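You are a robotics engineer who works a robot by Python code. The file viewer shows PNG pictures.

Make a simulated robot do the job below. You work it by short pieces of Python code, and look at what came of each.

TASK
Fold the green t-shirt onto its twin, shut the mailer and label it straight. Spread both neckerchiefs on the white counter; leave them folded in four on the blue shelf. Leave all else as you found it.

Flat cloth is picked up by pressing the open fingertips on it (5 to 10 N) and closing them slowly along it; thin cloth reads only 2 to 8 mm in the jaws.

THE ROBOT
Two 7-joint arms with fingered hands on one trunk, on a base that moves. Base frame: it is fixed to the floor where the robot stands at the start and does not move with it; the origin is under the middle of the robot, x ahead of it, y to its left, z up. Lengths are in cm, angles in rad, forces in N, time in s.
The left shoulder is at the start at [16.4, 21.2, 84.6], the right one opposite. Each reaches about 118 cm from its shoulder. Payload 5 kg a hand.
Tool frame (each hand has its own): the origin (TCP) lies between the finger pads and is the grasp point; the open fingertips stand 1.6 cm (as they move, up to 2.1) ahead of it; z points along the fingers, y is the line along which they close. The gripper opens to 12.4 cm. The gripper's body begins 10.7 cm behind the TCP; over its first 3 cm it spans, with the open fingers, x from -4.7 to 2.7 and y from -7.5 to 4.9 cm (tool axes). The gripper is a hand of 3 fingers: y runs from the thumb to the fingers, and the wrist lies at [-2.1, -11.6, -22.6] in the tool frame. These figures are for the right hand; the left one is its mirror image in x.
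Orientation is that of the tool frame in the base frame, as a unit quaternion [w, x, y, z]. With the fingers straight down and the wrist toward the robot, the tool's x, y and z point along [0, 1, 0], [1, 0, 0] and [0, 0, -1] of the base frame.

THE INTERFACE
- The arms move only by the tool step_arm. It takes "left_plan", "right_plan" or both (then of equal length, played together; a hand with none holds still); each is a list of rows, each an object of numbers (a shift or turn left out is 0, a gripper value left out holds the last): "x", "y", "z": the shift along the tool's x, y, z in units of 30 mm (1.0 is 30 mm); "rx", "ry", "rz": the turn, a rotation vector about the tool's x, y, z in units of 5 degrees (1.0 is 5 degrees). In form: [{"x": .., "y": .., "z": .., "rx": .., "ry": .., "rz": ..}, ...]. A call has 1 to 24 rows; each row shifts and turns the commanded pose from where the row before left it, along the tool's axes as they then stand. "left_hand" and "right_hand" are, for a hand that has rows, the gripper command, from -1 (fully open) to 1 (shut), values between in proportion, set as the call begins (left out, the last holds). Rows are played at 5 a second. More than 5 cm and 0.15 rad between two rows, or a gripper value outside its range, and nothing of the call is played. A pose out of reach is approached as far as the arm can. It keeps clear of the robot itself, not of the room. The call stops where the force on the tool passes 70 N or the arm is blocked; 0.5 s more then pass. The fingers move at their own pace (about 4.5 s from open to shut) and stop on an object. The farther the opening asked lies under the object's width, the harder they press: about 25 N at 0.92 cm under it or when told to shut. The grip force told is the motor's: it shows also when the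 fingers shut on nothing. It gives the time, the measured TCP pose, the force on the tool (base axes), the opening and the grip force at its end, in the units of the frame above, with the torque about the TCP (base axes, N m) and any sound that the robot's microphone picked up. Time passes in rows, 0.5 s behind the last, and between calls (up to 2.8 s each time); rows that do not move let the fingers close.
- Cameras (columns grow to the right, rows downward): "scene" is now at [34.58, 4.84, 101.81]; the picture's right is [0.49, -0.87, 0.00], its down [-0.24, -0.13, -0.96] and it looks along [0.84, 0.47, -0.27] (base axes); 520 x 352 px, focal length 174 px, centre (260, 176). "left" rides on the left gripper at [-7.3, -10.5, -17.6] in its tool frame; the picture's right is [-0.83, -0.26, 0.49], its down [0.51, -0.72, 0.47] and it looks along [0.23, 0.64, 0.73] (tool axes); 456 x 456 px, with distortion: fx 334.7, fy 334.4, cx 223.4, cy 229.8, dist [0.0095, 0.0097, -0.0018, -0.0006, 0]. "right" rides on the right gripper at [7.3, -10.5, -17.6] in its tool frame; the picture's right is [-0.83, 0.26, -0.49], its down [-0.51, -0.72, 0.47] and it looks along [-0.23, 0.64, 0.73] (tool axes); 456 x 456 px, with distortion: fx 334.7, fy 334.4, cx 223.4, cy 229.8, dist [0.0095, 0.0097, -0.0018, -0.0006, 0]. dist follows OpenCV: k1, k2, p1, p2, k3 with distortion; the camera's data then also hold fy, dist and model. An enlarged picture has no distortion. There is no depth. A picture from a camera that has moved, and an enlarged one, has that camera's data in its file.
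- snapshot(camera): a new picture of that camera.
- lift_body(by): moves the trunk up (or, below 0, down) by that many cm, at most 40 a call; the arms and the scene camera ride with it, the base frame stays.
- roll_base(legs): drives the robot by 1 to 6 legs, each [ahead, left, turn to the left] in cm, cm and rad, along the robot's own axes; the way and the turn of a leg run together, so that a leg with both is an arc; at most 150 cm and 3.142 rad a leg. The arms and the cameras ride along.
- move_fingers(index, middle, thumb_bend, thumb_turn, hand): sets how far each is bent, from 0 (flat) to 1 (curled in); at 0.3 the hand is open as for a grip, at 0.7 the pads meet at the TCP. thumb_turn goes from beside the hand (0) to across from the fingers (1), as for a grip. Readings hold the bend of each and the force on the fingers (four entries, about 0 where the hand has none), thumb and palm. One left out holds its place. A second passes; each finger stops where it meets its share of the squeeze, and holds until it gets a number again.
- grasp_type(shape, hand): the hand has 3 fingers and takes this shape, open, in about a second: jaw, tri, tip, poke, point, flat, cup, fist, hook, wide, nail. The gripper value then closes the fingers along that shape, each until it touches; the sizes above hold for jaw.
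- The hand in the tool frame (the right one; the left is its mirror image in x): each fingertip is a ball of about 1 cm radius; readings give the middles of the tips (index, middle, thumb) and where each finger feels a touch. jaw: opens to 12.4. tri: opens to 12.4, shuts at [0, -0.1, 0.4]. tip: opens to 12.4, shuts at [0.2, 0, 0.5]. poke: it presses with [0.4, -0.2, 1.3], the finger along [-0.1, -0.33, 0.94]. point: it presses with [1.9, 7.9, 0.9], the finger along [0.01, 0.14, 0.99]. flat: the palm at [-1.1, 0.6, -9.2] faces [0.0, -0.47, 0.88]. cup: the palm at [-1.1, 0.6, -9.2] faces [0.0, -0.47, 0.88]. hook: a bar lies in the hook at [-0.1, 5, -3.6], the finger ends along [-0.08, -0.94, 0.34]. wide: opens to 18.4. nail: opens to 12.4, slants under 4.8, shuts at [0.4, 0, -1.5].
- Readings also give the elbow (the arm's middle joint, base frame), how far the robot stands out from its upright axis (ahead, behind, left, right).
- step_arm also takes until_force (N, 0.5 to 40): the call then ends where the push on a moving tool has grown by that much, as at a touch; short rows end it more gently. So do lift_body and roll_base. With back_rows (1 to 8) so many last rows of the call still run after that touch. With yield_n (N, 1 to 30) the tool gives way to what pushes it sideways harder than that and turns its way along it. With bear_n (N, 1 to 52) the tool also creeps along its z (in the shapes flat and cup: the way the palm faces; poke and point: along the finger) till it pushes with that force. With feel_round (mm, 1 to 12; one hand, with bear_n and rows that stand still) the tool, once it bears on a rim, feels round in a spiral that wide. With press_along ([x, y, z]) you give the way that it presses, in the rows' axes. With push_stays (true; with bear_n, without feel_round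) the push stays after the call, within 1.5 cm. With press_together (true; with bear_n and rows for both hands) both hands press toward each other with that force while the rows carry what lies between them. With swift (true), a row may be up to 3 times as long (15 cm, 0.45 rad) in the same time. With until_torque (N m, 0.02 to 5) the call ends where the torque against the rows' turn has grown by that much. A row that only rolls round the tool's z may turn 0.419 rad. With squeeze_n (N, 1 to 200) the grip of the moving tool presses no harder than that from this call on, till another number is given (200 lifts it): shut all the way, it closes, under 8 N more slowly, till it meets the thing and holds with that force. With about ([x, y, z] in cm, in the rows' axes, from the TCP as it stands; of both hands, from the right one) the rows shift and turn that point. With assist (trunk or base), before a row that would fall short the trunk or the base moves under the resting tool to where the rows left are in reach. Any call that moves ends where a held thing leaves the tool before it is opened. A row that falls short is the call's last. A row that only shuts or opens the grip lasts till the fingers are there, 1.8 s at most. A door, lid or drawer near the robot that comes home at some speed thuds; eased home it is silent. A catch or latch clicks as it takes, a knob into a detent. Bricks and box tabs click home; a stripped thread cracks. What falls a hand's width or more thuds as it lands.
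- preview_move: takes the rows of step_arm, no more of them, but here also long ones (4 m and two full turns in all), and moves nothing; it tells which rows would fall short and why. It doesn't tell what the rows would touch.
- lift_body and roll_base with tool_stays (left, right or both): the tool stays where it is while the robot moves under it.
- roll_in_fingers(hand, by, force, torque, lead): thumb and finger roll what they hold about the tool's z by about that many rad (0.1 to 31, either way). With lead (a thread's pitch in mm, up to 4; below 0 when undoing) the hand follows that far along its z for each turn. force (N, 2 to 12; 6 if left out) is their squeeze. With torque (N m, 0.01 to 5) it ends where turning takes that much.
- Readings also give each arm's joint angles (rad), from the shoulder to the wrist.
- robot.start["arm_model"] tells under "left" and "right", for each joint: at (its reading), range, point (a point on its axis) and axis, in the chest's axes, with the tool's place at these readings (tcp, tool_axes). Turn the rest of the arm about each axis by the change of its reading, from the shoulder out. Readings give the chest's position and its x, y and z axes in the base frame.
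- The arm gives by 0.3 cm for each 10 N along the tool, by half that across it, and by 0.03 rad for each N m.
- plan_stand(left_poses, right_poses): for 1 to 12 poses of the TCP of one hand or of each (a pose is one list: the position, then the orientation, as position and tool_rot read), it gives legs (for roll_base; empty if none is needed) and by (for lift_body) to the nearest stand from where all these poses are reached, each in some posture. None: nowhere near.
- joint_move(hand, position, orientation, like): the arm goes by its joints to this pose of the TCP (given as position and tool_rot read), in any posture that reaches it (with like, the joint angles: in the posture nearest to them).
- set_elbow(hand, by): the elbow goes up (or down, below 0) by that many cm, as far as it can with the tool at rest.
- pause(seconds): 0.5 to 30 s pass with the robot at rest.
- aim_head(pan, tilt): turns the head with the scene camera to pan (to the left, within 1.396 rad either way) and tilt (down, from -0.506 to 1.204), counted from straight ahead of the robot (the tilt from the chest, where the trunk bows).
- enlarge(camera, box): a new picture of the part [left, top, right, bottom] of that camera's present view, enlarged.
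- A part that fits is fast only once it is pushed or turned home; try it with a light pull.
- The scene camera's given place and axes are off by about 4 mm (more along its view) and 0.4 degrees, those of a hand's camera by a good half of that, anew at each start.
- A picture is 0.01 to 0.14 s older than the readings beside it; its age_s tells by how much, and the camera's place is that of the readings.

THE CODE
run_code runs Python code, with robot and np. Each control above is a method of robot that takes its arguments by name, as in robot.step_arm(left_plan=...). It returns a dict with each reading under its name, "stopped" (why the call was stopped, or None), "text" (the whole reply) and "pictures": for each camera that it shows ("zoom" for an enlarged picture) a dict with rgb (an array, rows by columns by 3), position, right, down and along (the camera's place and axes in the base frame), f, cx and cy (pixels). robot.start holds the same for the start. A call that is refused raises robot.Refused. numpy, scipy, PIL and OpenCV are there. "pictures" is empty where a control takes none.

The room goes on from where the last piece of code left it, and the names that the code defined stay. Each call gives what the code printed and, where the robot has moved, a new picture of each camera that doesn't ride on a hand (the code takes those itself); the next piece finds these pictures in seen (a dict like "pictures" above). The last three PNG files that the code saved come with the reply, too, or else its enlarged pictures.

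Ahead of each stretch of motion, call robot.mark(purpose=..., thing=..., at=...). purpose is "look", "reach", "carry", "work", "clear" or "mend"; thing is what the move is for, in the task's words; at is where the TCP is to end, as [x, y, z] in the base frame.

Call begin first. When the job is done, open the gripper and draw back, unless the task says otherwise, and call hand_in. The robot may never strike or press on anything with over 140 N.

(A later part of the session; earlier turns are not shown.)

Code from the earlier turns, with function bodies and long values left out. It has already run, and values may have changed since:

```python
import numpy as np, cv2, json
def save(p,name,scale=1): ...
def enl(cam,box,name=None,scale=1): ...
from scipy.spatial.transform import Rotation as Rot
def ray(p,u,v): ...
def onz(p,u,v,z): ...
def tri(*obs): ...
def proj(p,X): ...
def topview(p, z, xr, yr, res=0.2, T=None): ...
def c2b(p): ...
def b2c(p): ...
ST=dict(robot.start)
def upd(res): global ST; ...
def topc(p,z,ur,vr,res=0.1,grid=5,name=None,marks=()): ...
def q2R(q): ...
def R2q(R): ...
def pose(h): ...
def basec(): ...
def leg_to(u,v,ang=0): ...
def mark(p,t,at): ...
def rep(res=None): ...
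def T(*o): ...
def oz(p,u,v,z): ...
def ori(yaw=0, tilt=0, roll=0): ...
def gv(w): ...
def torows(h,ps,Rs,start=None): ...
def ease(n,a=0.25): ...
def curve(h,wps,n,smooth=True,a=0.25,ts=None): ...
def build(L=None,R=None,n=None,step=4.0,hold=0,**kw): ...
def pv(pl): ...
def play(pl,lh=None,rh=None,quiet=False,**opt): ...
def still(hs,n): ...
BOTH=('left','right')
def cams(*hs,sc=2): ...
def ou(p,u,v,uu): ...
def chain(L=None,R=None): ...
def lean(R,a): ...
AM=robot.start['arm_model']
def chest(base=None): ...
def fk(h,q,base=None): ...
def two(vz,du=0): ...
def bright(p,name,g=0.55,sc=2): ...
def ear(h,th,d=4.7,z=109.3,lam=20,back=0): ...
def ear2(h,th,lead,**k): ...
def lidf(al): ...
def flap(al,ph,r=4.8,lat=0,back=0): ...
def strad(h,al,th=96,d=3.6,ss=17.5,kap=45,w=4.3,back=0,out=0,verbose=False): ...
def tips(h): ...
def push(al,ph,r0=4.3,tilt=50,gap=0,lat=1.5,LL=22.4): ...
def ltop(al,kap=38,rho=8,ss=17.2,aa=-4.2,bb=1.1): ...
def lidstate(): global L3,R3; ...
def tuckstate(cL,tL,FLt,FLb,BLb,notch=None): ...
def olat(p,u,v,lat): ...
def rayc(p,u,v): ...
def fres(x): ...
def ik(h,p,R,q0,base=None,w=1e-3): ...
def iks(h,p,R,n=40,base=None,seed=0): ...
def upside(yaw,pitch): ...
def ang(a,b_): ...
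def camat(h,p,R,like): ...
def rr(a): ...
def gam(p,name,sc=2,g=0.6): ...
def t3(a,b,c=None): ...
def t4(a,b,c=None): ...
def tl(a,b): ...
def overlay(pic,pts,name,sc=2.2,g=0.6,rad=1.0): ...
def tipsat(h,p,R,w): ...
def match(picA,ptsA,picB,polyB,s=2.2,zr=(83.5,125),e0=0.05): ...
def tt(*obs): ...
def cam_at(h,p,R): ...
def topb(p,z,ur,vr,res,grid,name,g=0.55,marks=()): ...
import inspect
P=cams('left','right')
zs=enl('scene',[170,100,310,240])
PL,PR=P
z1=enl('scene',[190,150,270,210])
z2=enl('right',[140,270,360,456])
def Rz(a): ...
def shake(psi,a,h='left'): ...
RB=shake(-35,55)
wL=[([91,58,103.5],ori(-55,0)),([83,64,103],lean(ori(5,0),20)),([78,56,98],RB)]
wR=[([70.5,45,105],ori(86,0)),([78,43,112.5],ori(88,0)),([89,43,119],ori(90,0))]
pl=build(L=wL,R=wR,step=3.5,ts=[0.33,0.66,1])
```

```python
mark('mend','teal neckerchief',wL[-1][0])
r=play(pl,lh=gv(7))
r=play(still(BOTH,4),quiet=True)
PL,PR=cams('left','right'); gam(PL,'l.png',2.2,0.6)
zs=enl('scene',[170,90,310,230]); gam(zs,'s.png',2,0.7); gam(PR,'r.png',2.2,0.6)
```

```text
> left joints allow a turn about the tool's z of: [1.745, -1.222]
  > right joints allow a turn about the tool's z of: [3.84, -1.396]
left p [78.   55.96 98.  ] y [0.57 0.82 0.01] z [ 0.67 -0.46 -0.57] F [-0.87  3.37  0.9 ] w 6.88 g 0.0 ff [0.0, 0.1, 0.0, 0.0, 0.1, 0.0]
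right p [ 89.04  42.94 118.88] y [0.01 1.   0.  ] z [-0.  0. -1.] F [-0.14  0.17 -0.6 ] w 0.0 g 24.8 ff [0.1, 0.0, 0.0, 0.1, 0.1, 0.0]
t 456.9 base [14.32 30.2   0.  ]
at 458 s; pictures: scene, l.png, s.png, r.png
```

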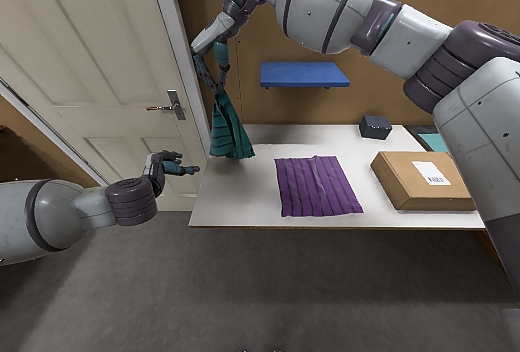

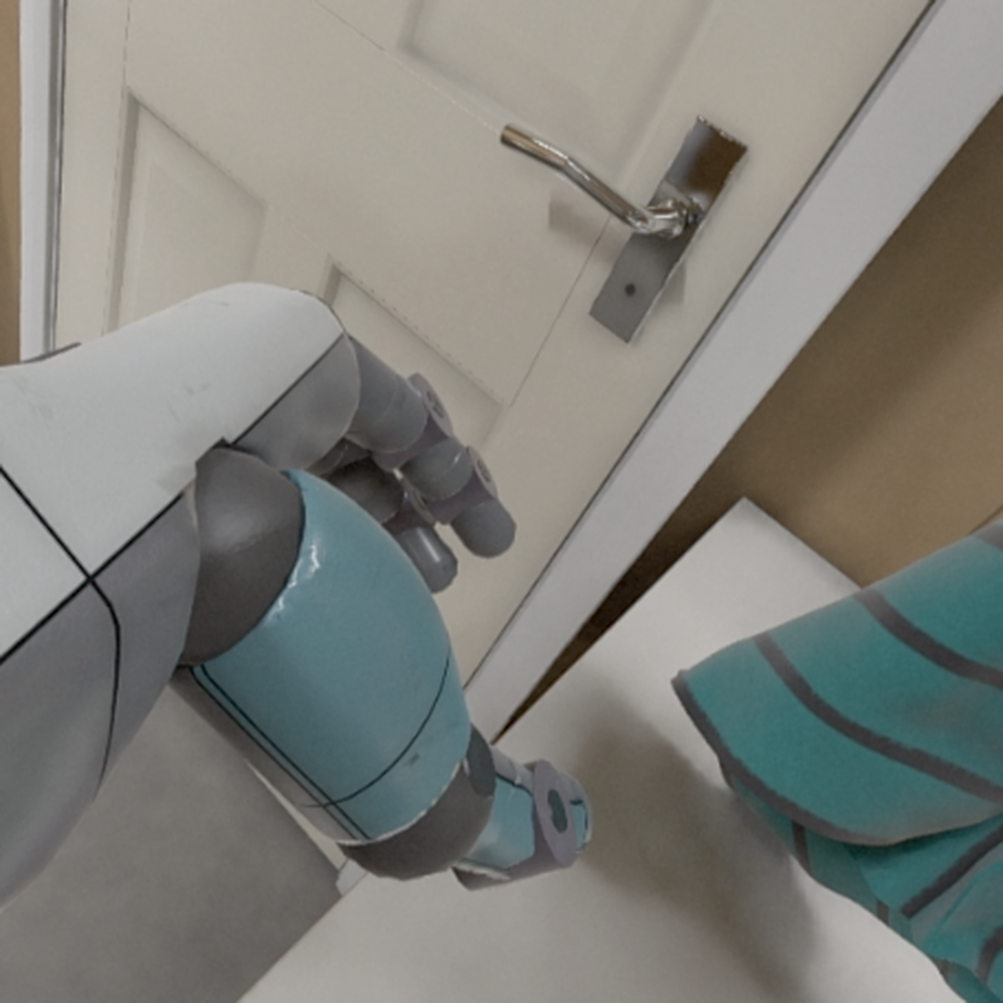

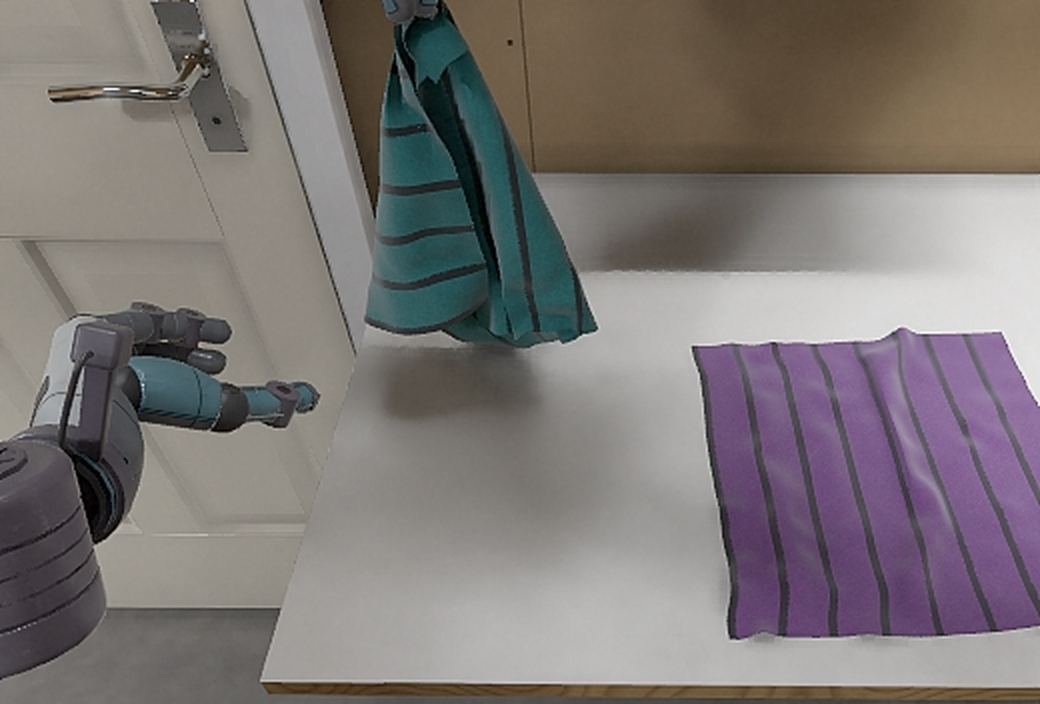

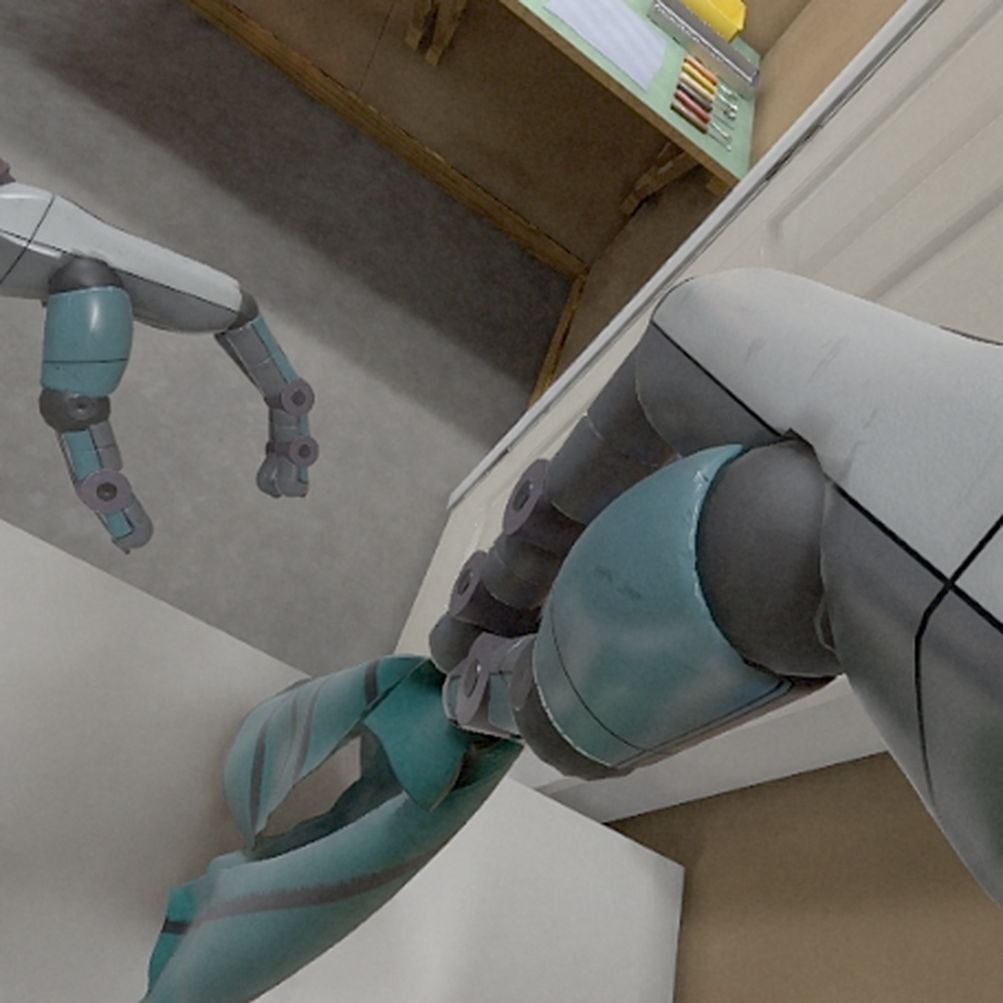

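```python
zs=enl('scene',[200,110,266,170]); gam(zs,'s.png',2,0.55)
zr=enl('right',[60,280,236,456]); gam(zr,'r.png',2,0.5)
zl=enl('left',[290,236,456,456]); gam(zl,'l.png',2,0.55)
```

```text
at 458 s; pictures: s.png, r.png, l.png
```

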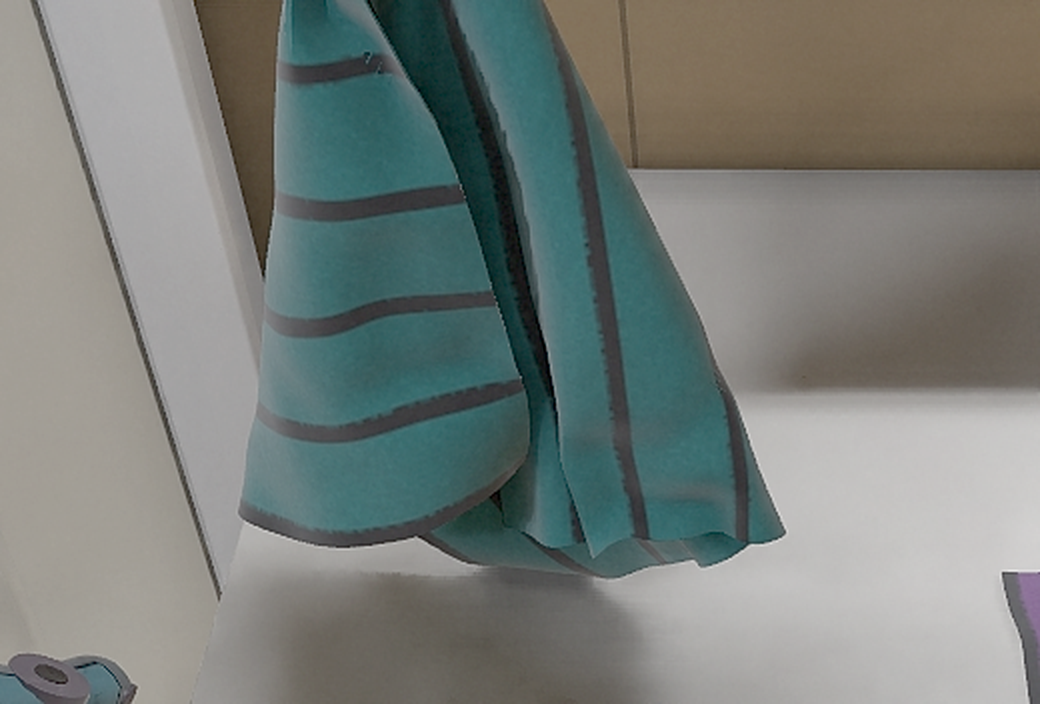

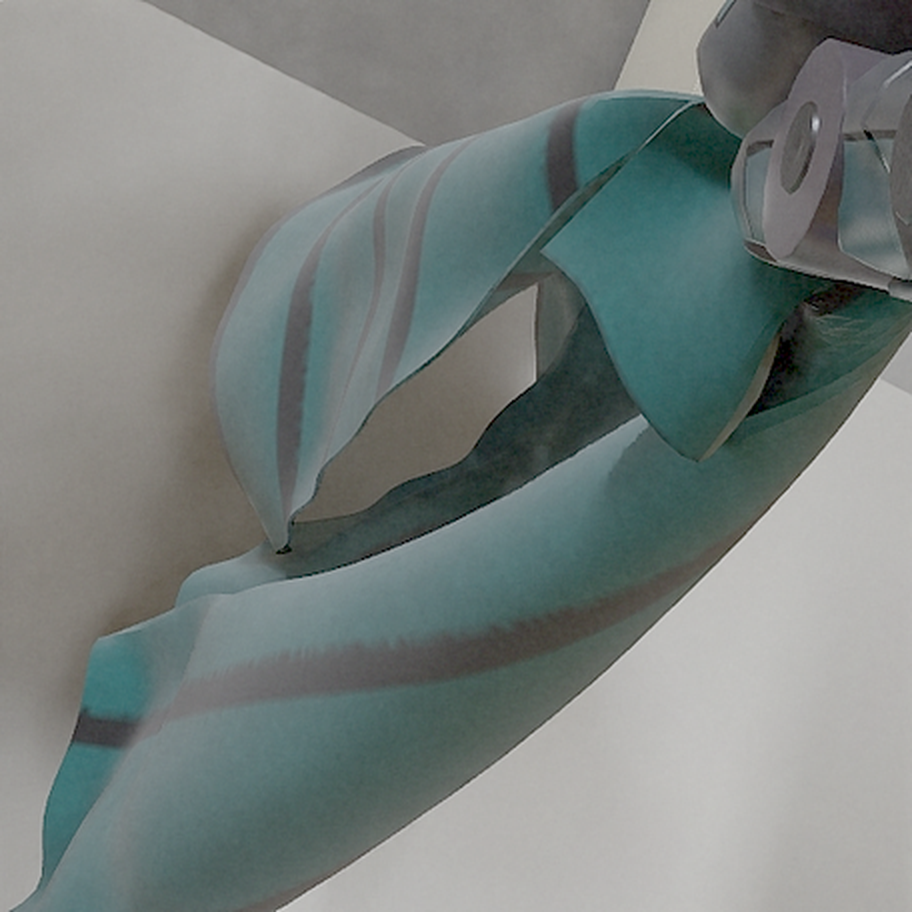

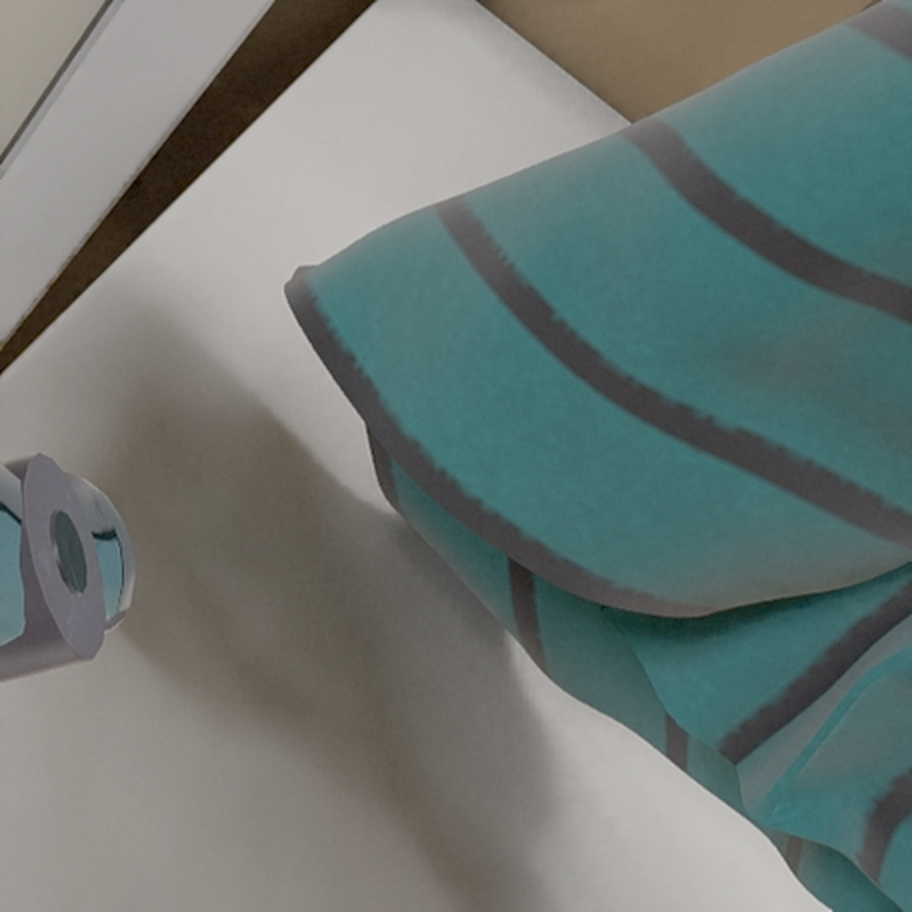

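```python
def t2(*obs):
    p,e=T(*[(o[0],o[1]/2,o[2]/2) for o in obs]); return np.round(p,1),np.round(e,2)
print('s7 edge',t2((zs,523,384),(zr,287,522)))
print('s6 edge',t2((zs,495,298),(zr,327,468)))
print('s5 edge',t2((zs,462,193),(zr,383,395)))
print('s4 edge',t2((zs,392,62),(zr,563,205)))
print('B',t2((zs,527,455),(zr,280,550)))
print('D',t2((zs,593,558),(zr,97,637)),t2((zs,593,558),(zl,772,828)))
print('s1 far',t2((zs,641,537),(zr,78,727)),t2((zs,641,537),(zl,868,875)))
print('left fold',t2((zs,242,512),(zl,290,282)))
print('border mid',t2((zs,430,530),(zl,640,608)))
print('far pleat',t2((zs,578,540),(zl,728,757)))
print('A?',t2((zs,610,577),(zl,800,890)))
```

```text
s7 edge (array([88.3, 40.4, 98.8]), array([0.05, 0.05]))
s6 edge (array([ 87.9,  40.8, 102.4]), array([0., 0.]))
s5 edge (array([ 87.5,  41.2, 106.3]), array([0., 0.]))
s4 edge (array([ 88.1,  43.2, 110.4]), array([0.55, 0.55]))
B (array([89. , 40.7, 95.2]), array([0.02, 0.02]))
D (array([86.7, 38.4, 92.7]), array([0.13, 0.13])) (array([86.7, 38.5, 93.1]), array([0.33, 0.33]))
s1 far (array([87.1, 36.7, 93.2]), array([0.13, 0.13])) (array([87.1, 36.8, 93.5]), array([0.25, 0.25]))
left fold (array([90. , 51.2, 92.4]), array([0.45, 0.45]))
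border mid (array([85.3, 43.4, 95.9]), array([0.51, 0.51]))
far pleat (array([88.1, 39.2, 92.5]), array([0.25, 0.25]))
A? (array([85.8, 37.8, 93.1]), array([0.39, 0.39]))
at 458 s; pictures: none, as the robot has not moved
```

```python
def rayC(p,x,y):
    o=b2c(np.array(p['position'],float)); q=b2c(onz(p,x,y,60.0)); d=q-o; return o,d/np.linalg.norm(d)
def curve3(pa,ca,pb,cb,n=12):
    ca=np.array(ca,float)/2; cb=np.array(cb,float)/2
    tb=np.linspace(0,len(cb)-1,200); cbd=np.stack([np.interp(tb,np.arange(len(cb)),cb[:,i]) for i in range(2)],-1)
    rb=[rayC(pb,*c) for c in cbd]; out=[]
    for c in ca:
        o,d=rayC(pa,*c); best=None
        for (o2,d2) in rb:
            A=np.stack([d,-d2],1); t=np.linalg.lstsq(A,o2-o,rcond=None)[0]; e=np.linalg.norm(o+t[0]*d-o2-t[1]*d2)
            if best is None or e<best[0]: best=(e,o+t[0]*d)
        out.append(np.r_[best[1],best[0]])
    return np.round(out,1)
hs=[(527,455),(505,480),(470,508),(430,530),(385,543),(335,546),(285,535),(242,515)]
hr=[(280,550),(258,515),(235,470),(213,390),(222,320),(245,265),(275,222),(340,180),(420,148)]
print(curve3(zs,hs,zr,hr))
s7s=[(523,384),(480,395),(440,405),(390,422),(335,435),(290,428),(258,412)]
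s7r=[(287,520),(290,450),(294,380),(300,300),(312,255),(345,208),(385,175)]
print(curve3(zs,s7s,zr,s7r))
print(b2c(np.array(zs['position'])),b2c(np.array(zr['position'])))
print([ (j['range']) for j in robot.start['arm_model']['left']['joints']] if 'joints' in robot.start['arm_model']['left'] else robot.start['arm_model']['left'].keys())
print(ST['left_joint angles'],ST['right_joint angles'])
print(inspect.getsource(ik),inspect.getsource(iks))
```

```text
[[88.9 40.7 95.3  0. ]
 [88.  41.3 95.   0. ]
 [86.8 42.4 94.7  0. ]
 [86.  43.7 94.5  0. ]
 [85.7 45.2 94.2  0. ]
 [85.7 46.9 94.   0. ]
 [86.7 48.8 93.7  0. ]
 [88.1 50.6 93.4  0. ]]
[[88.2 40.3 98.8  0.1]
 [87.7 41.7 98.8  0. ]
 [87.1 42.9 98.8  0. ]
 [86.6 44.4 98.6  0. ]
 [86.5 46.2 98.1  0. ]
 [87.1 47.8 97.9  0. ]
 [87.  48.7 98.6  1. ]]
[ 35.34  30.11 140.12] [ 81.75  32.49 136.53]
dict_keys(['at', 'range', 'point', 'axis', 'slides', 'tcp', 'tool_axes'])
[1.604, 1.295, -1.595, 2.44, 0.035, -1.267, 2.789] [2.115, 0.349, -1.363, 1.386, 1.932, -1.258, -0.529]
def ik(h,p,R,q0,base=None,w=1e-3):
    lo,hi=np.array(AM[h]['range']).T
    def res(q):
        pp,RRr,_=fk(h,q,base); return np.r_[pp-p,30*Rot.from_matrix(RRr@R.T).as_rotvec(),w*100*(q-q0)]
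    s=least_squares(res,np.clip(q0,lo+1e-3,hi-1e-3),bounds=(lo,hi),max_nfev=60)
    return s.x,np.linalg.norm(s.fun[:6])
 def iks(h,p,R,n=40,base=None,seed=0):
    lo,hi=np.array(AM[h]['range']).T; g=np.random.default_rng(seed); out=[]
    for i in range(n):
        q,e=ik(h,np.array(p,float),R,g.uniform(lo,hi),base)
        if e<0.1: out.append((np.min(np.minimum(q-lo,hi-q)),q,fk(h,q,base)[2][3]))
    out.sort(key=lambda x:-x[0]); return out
at 458 s; pictures: none, as the robot has not moved
```

```python
print(AM['left']['range'])
nin=np.array([0.88,0.48,0])
def Rup(psi,phi,rho):
    # handshake (y=+v) pitched up by phi, rolled palm-up by rho
    R=Rz(psi)@lean(ori(90,0),90+phi)
    return R@Rot.from_euler('z',-rho,degrees=True).as_matrix()
G=np.array([86.8,42.9,103.2])
for psi,phi,rho in [(0,40,60),(-10,40,50),(-20,40,45),(-30,45,35),(-30,35,40),(-45,45,20),(10,35,70),(-20,30,50)]:
    R=Rup(psi,phi,rho); print(psi,phi,rho,'y',R[:,1],'y.n',round(R[:,1]@nin,2),'cam,wrist',np.round(cam_at('left',G,R),0).tolist())
    w=[(G-7*R[:,2],R),(G,R)]
    pl=build(L=w,R=[([89,43,125],ori(90,0))],step=3.5)
    r=robot.preview_move(**{h+'_plan':v for h,v in pl.items()}) if len(pl['left'])<=24 else pv(pl)
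    print('   ',len(pl['left']),r['text'].split('\n')[0][:260])
```

```text
[[-1.15192, 2.96706], [-0.40143, 2.56563], [-2.56563, 2.56563], [0.03491, 2.51327], [-2.86234, 2.86234], [-2.00713, 2.00713], [-3.00197, 3.00197]]
0 40 60 y [ 0.56  0.5  -0.66] y.n 0.73 cam,wrist [[65.0, 44.0, 102.0], [64.0, 35.0, 96.0]]
    17 left hand would fall short: row 12, 13, 14 (row 12: the arm would meet the robot's body; short by 0.7 cm and 0.14 rad; another posture of the arm reaches the last pose; with assist the robot looks for a place from which the rows are in reach)
-10 40 50 y [ 0.6   0.55 -0.59] y.n 0.79 cam,wrist [[65.0, 46.0, 102.0], [63.0, 38.0, 94.0]]
    16 left hand would fall short: row 12, 13 (row 12: the arm would meet the robot's body; short by 1.0 cm and 0.14 rad; another posture of the arm reaches the last pose; with assist the robot looks for a place from which the rows are in reach)
-20 40 45 y [ 0.67  0.51 -0.54] y.n 0.83 cam,wrist [[66.0, 48.0, 102.0], [63.0, 41.0, 94.0]]
    16 left hand would fall short: row 13 (row 13: the arm would meet the robot's body; short by 1.2 cm and 0.087 rad; another posture of the arm reaches the last pose; with assist the robot looks for a place from which the rows are in reach)
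-30 45 35 y [ 0.76  0.51 -0.41] y.n 0.91 cam,wrist [[66.0, 50.0, 99.0], [65.0, 43.0, 91.0]]
    16 every row is in reach
-30 35 40 y [ 0.7   0.48 -0.53] y.n 0.85 cam,wrist [[67.0, 51.0, 103.0], [63.0, 45.0, 95.0]]
    14 every row is in reach
-45 45 20 y [ 0.84  0.49 -0.24] y.n 0.97 cam,wrist [[68.0, 52.0, 98.0], [66.0, 47.0, 89.0]]
    15 every row is in reach
10 35 70 y [ 0.47  0.43 -0.77] y.n 0.62 cam,wrist [[65.0, 42.0, 103.0], [64.0, 33.0, 99.0]]
    18 left hand would fall short: row 12, 13, 14, 15 (row 12: the arm would meet the robot's body; short by 0.6 cm and 0.14 rad; another posture of the arm reaches the last pose; with assist the robot looks for a place from which the rows are in reach)
-20 30 50 y [ 0.58  0.47 -0.66] y.n 0.74 cam,wrist [[66.0, 49.0, 105.0], [62.0, 42.0, 98.0]]
    15 every row is in reach
at 458 s; pictures: scene
```

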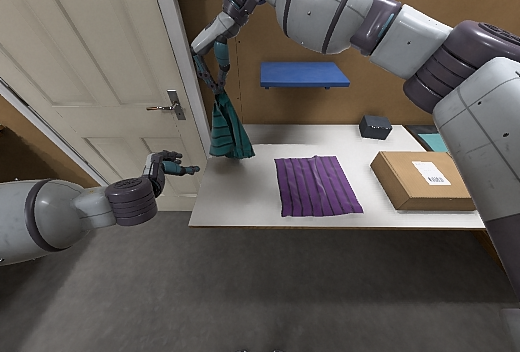

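```python
RG=Rup(-25,35,45); G=np.array([86.8,42.9,104.2])
hd=np.array([np.cos(np.radians(-15)),np.sin(np.radians(-15)),0])
pre=G-8.5*hd-[0,0,3.0]
pl=build(L=[(pre,RG)],R=[([89,43,126],ori(90,0))],step=2.5); pv(pl)
print(RG, cam_at('left',pre,RG))
mark('mend','teal neckerchief',pre)
r=play(pl,lh=gv(5.5))
r=play(still(BOTH,6),quiet=True)
zs=enl('scene',[196,90,266,160]); gam(zs,'s.png',2,0.55)
zr=enl('right',[60,280,236,456]); gam(zr,'r.png',2,0.5)
PL=robot.snapshot(camera='left')['pictures']['left']; gam(PL,'l.png',2,0.55)
```

```text
preview 13 rows: every row is in reach
left fingertips at the last pose, as now bent (base frame): [[54.6, 77.5, 99.4], [55.5, 75.8, 98.1], [51.1, 70.4, 104.1]]
right fingertips at the last pose, as now bent (base frame): [[62.1, 75.9, 125.6], [64.4, 77.0, 125.5], [63.5, 75.5, 125.6]]
[[ 0.07  0.67  0.74]
 [-0.81  0.47 -0.35]
 [-0.58 -0.58  0.57]] (array([ 58.02,  52.19, 101.42]), array([54.23, 45.77, 93.74]))
  > left joints allow a turn about the tool's z of: [0.0, -1.396]
  > right joints allow a turn about the tool's z of: [3.491, -1.222]
left p [ 78.56  45.02 101.25] y [ 0.66  0.47 -0.58] z [ 0.75 -0.34  0.57] F [-1.41  4.61  0.9 ] w 5.47 g 0.0 ff [0.0, 0.0, 0.1, 0.1, 0.1, 0.0]
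right p [ 88.99  43.   126.07] y [-0.  1.  0.] z [-0.  0. -1.] F [ 0.04  0.09 -0.1 ] w 0.0 g 24.7 ff [0.0, 0.0, 0.1, 0.0, 0.0, 0.0]
t 461.8 base [14.32 30.2   0.  ]
at 463 s; pictures: scene, s.png, r.png, l.png
```

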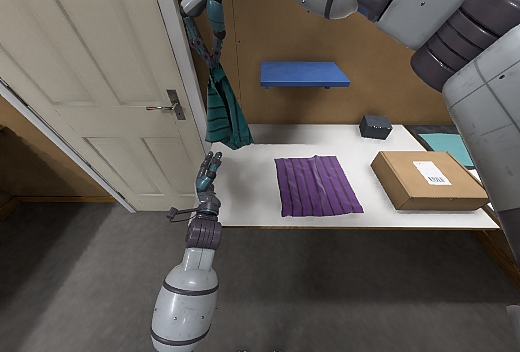

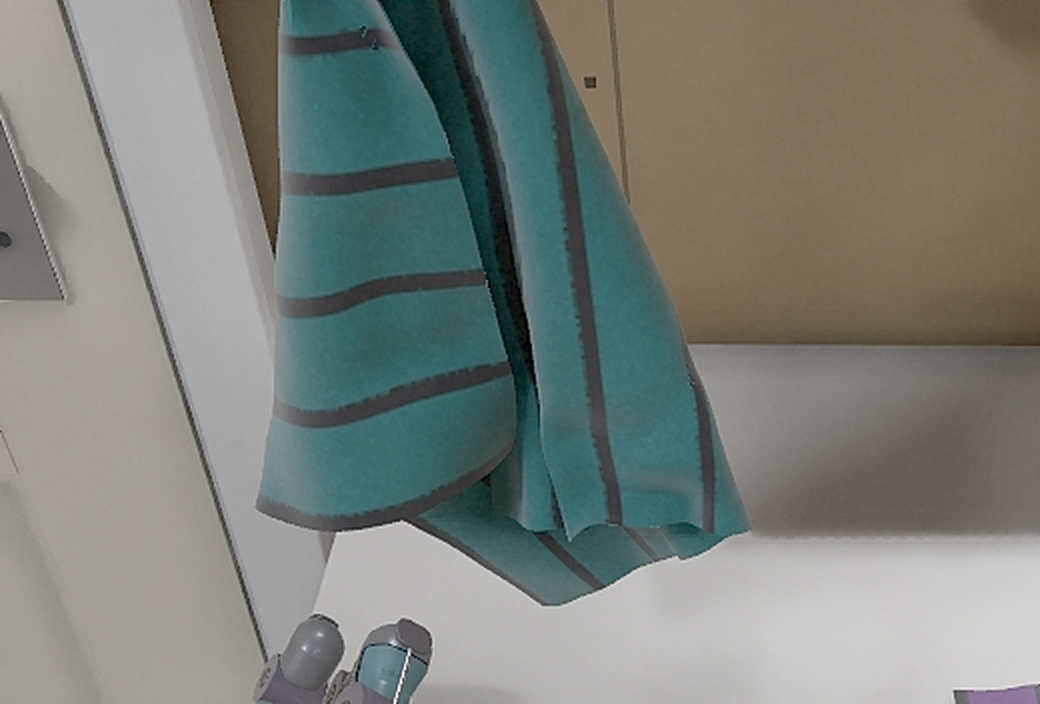

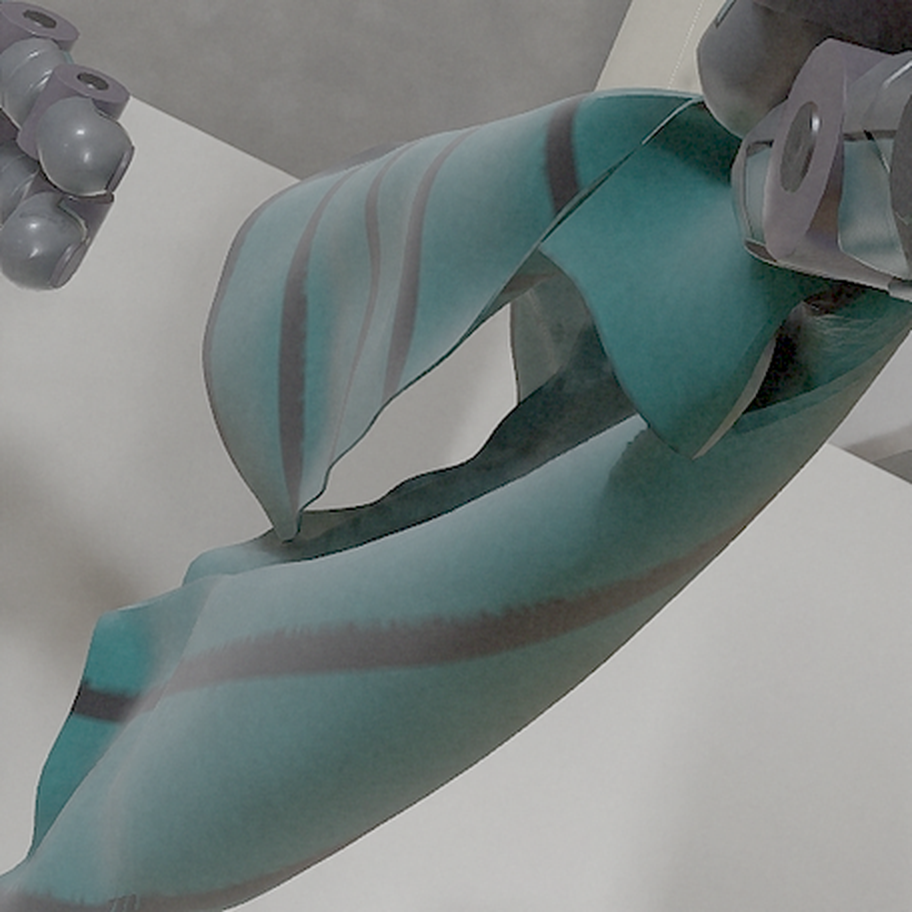

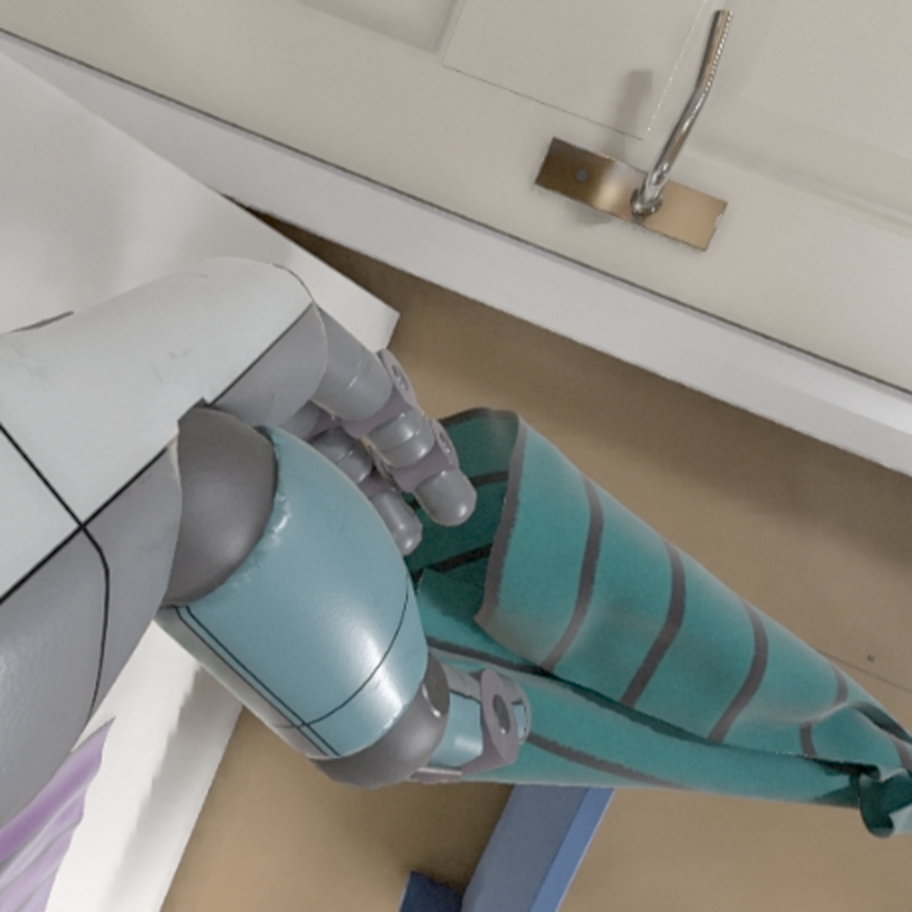

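```python
print('B',t2((zs,513,445),(zr,288,540)),t2((zs,513,445),(PL,476,620)),t2((zr,288,540),(PL,476,620)))
print('s7',t2((zs,511,369),(zr,295,515)),t2((zs,511,369),(PL,546,667)),t2((zr,295,515),(PL,546,667)))
hs=[(513,445),(490,470),(455,495),(410,517),(370,528),(330,530),(290,524),(258,510)]
hr=[(288,540),(255,505),(225,450),(205,380),(208,320),(228,255),(255,212),(300,182),(400,145)]
H=curve3(zs,hs,zr,hr); print(H)
hl=[(476,620),(487,590),(495,550),(505,510),(515,470),(522,425)]
print(curve3(PL,hl,zr,hr))
print('thumb',t2((zs,400,650),(PL,505,705)), tips('left'))
print('A',t2((zs,548,605),(zr,300,510)))
print('back fold',t2((zs,492,510),(PL,422,570)))
G=np.array([86.7,42.7,104.3])
pts=np.vstack([tipsat('left',G,RG,5.5),tipsat('left',G-2*hd-[0,0,2.8],RG,5.5),G[None]]); print(pts)
overlay(PL,pts,'l.png',sc=2)
overlay(zr,pts,'r.png',sc=2)
```

```text
B (array([ 89.1,  41.1, 101.9]), array([0.02, 0.02])) (array([ 88.2,  41.2, 102.8]), array([0.41, 0.41])) (array([ 89. ,  41.1, 103.1]), array([0.24, 0.24]))
s7 (array([ 88.3,  40.7, 105.6]), array([0.08, 0.08])) (array([ 87.4,  40.8, 106.5]), array([0.47, 0.47])) (array([ 88.2,  40.7, 106.8]), array([0.21, 0.21]))
[[ 89.   41.1 102.    0. ]
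 [ 87.6  41.8 101.9   0. ]
 [ 86.3  42.9 101.7   0. ]
 [ 85.5  44.4 101.4   0. ]
 [ 85.2  45.8 101.2   0. ]
 [ 85.2  47.3 101.1   0. ]
 [ 86.2  49.  100.6   0. ]
 [ 87.5  50.5 100.2   0. ]]
[[ 86.7  42.1 103.    0. ]
 [ 85.4  44.  102.9   0. ]
 [ 85.   45.7 102.5   0. ]
 [ 85.3  47.4 102.2   0. ]
 [ 86.4  48.9 101.9   0. ]
 [ 87.6  50.7 101.4   0.4]]
thumb (array([ 76.2,  43.4, 103.9]), array([0.58, 0.58])) [[ 81.3   47.37  99.79]
 [ 81.4   45.47  98.53]
 [ 76.27  43.17 103.54]]
A (array([90.5, 42.2, 93.4]), array([1.29, 1.29]))
back fold (array([88.5, 42.4, 99.7]), array([0.29, 0.29]))
[[ 89.51  44.98 102.91]
 [ 89.68  43.03 101.52]
 [ 84.43  40.75 106.76]
 [ 87.58  45.5  100.11]
 [ 87.74  43.55  98.72]
 [ 82.5   41.27 103.96]
 [ 86.7   42.7  104.3 ]]
at 463 s; pictures: l.png, r.png
```

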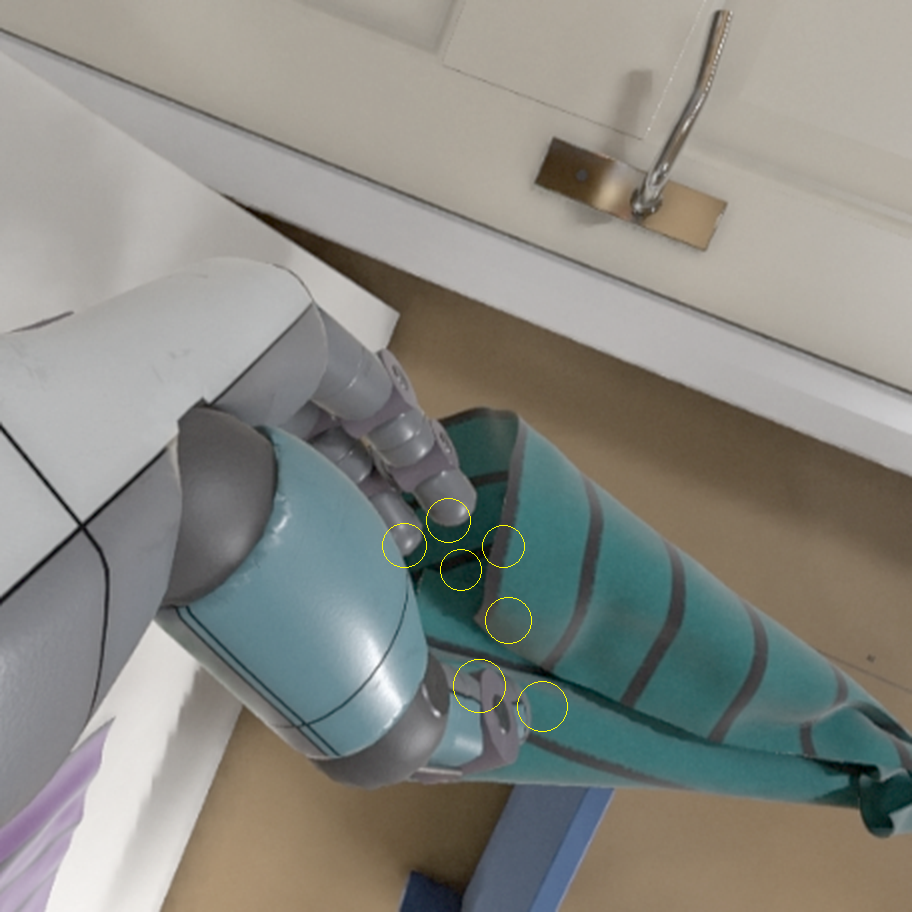

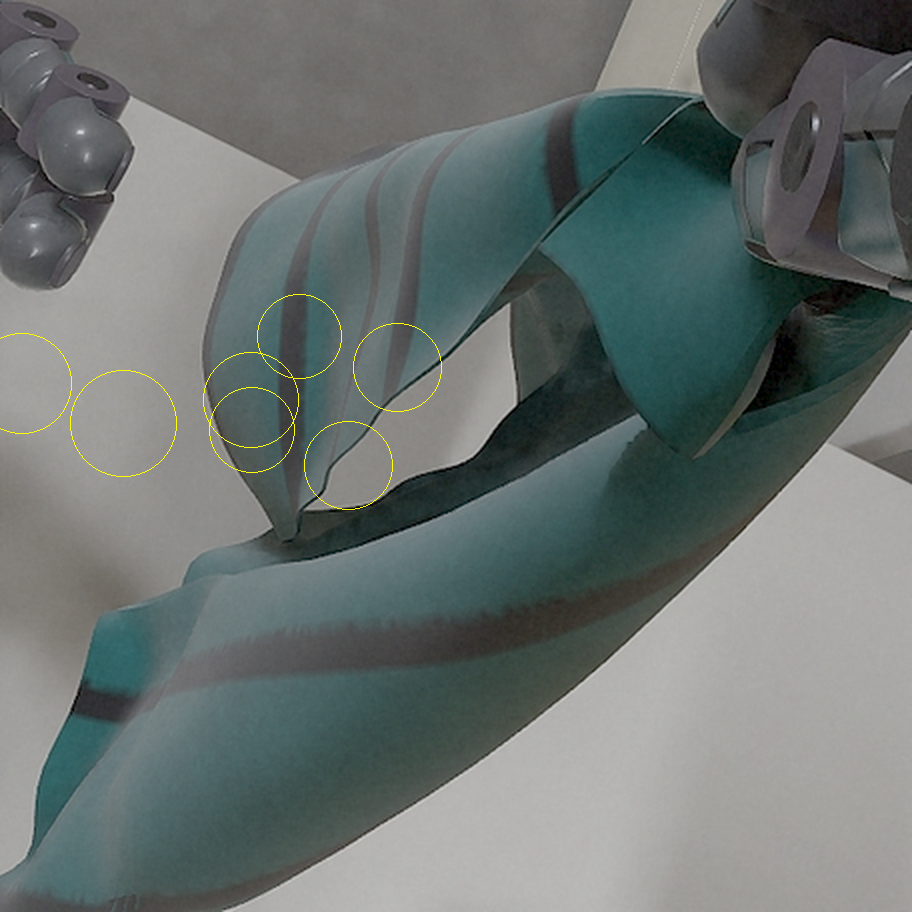

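```python
G=np.array([86.1,43.0,105.2])
pl=build(L=[(G-2.2*hd-[0,0,3.1],RG),(G,RG)],step=1.2); pv(pl)
mark('mend','teal neckerchief',G)
r=play(pl,lh=gv(5.0))
zs=enl('scene',[196,100,266,170]); gam(zs,'s.png',2,0.55)
zr=enl('right',[60,280,236,456]); gam(zr,'r.png',2,0.5)
zl=enl('left',[150,180,360,390]); gam(zl,'l.png',2,0.55)
```

```text
preview 11 rows: every row is in reach
left fingertips at the last pose, as now bent (base frame): [[62.0, 78.2, 103.9], [62.9, 76.5, 102.6], [59.1, 72.3, 107.6]]
  > left joints allow a turn about the tool's z of: [0.524, -2.967]
left p [ 86.09  43.   105.27] y [ 0.67  0.47 -0.58] z [ 0.74 -0.34  0.58] F [-1.67  4.51  0.8 ] w 5.09 g 0.0 ff [0.0, 0.0, 0.1, 0.1, 0.0, 0.1]
right p [ 89.    43.05 125.99] y [-0.  1.  0.] z [-0.  0. -1.] F [-0.05  0.13 -0.4 ] w 0.0 g 25.0 ff [0.0, 0.1, 0.0, 0.1, 0.0, 0.1]
t 465.6 base [14.32 30.2   0.  ]
at 466 s; pictures: scene, s.png, r.png, l.png
```

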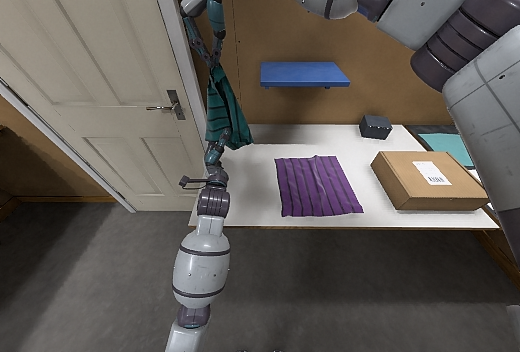

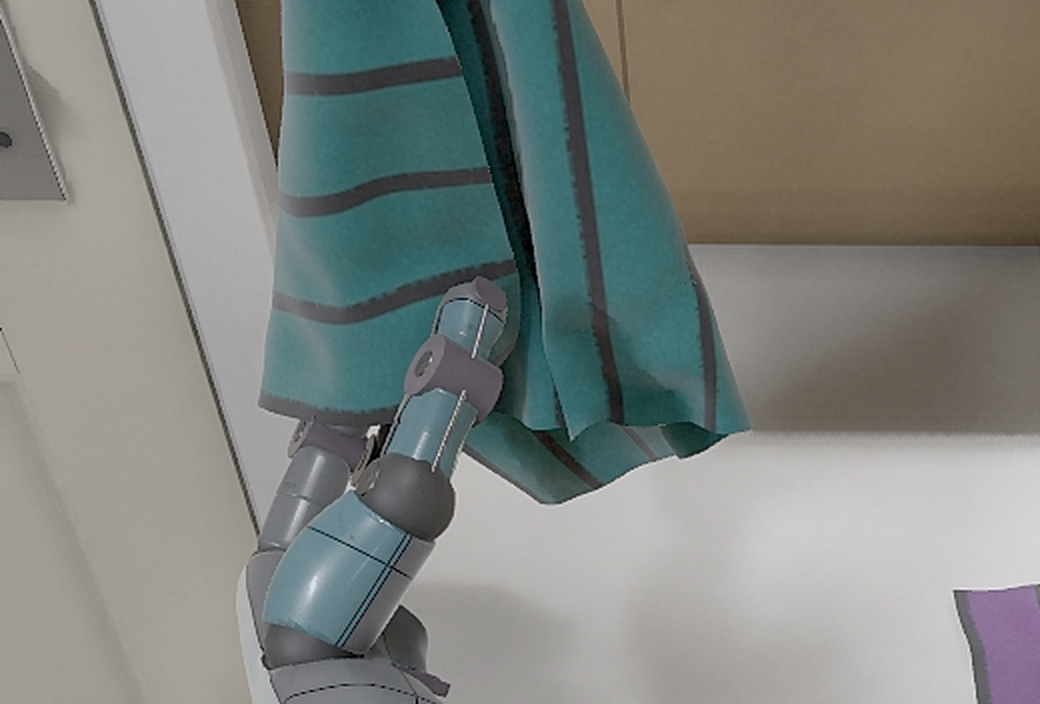

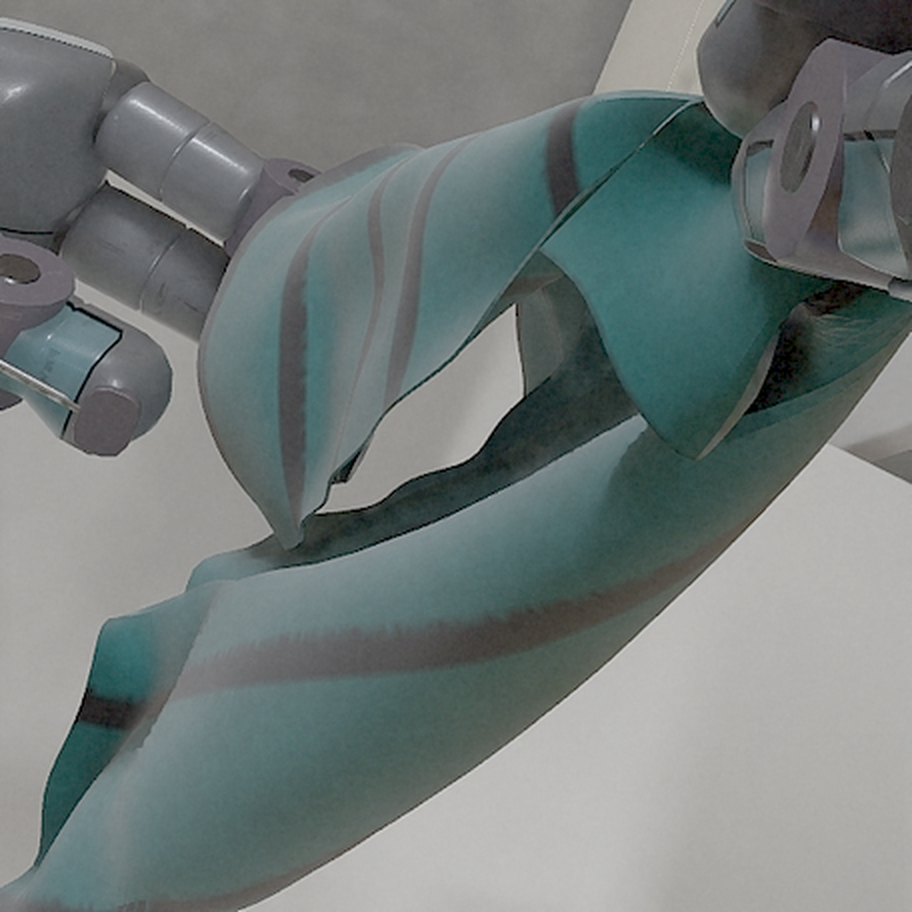

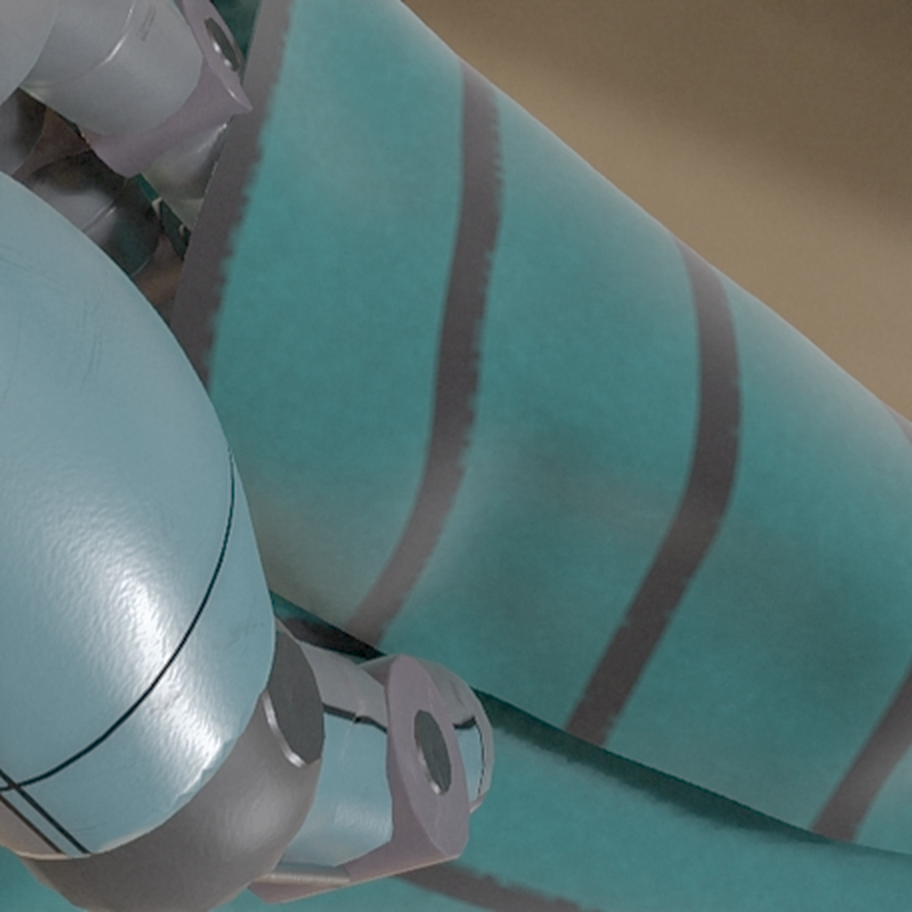

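```python
r=play(build(L=[(G+[0.4,-0.15,0.1],RG)],n=3,hold=8),lh=1)
print(r['left_fingertips'])
zs=enl('scene',[196,100,266,170]); gam(zs,'s.png',2,0.55)
zr=enl('right',[60,280,236,456]); gam(zr,'r.png',2,0.5)
zl=enl('left',[150,180,360,390]); gam(zl,'l.png',2,0.55)
```

```text
> left joints allow a turn about the tool's z of: [0.524, -2.967]
left p [ 86.5   42.85 105.31] y [ 0.67  0.47 -0.58] z [ 0.74 -0.35  0.57] F [-1.36  4.47  0.7 ] w 0.0 g 13.4 ff [0.0, 0.1, 0.0, 0.1, 0.0, 0.0]
right p [ 89.    42.98 125.99] y [-0.  1.  0.] z [-0.  0. -1.] F [ 0.08  0.41 -0.2 ] w 0.0 g 24.4 ff [0.0, 0.0, 0.1, 0.1, 0.1, 0.0]
t 468.6 base [14.32 30.2   0.  ]
[[-0.93, 0.48, 0.5], [1.47, 0.24, 0.63], [-0.04, -1.19, 0.5]]
at 469 s; pictures: scene, s.png, r.png, l.png
```

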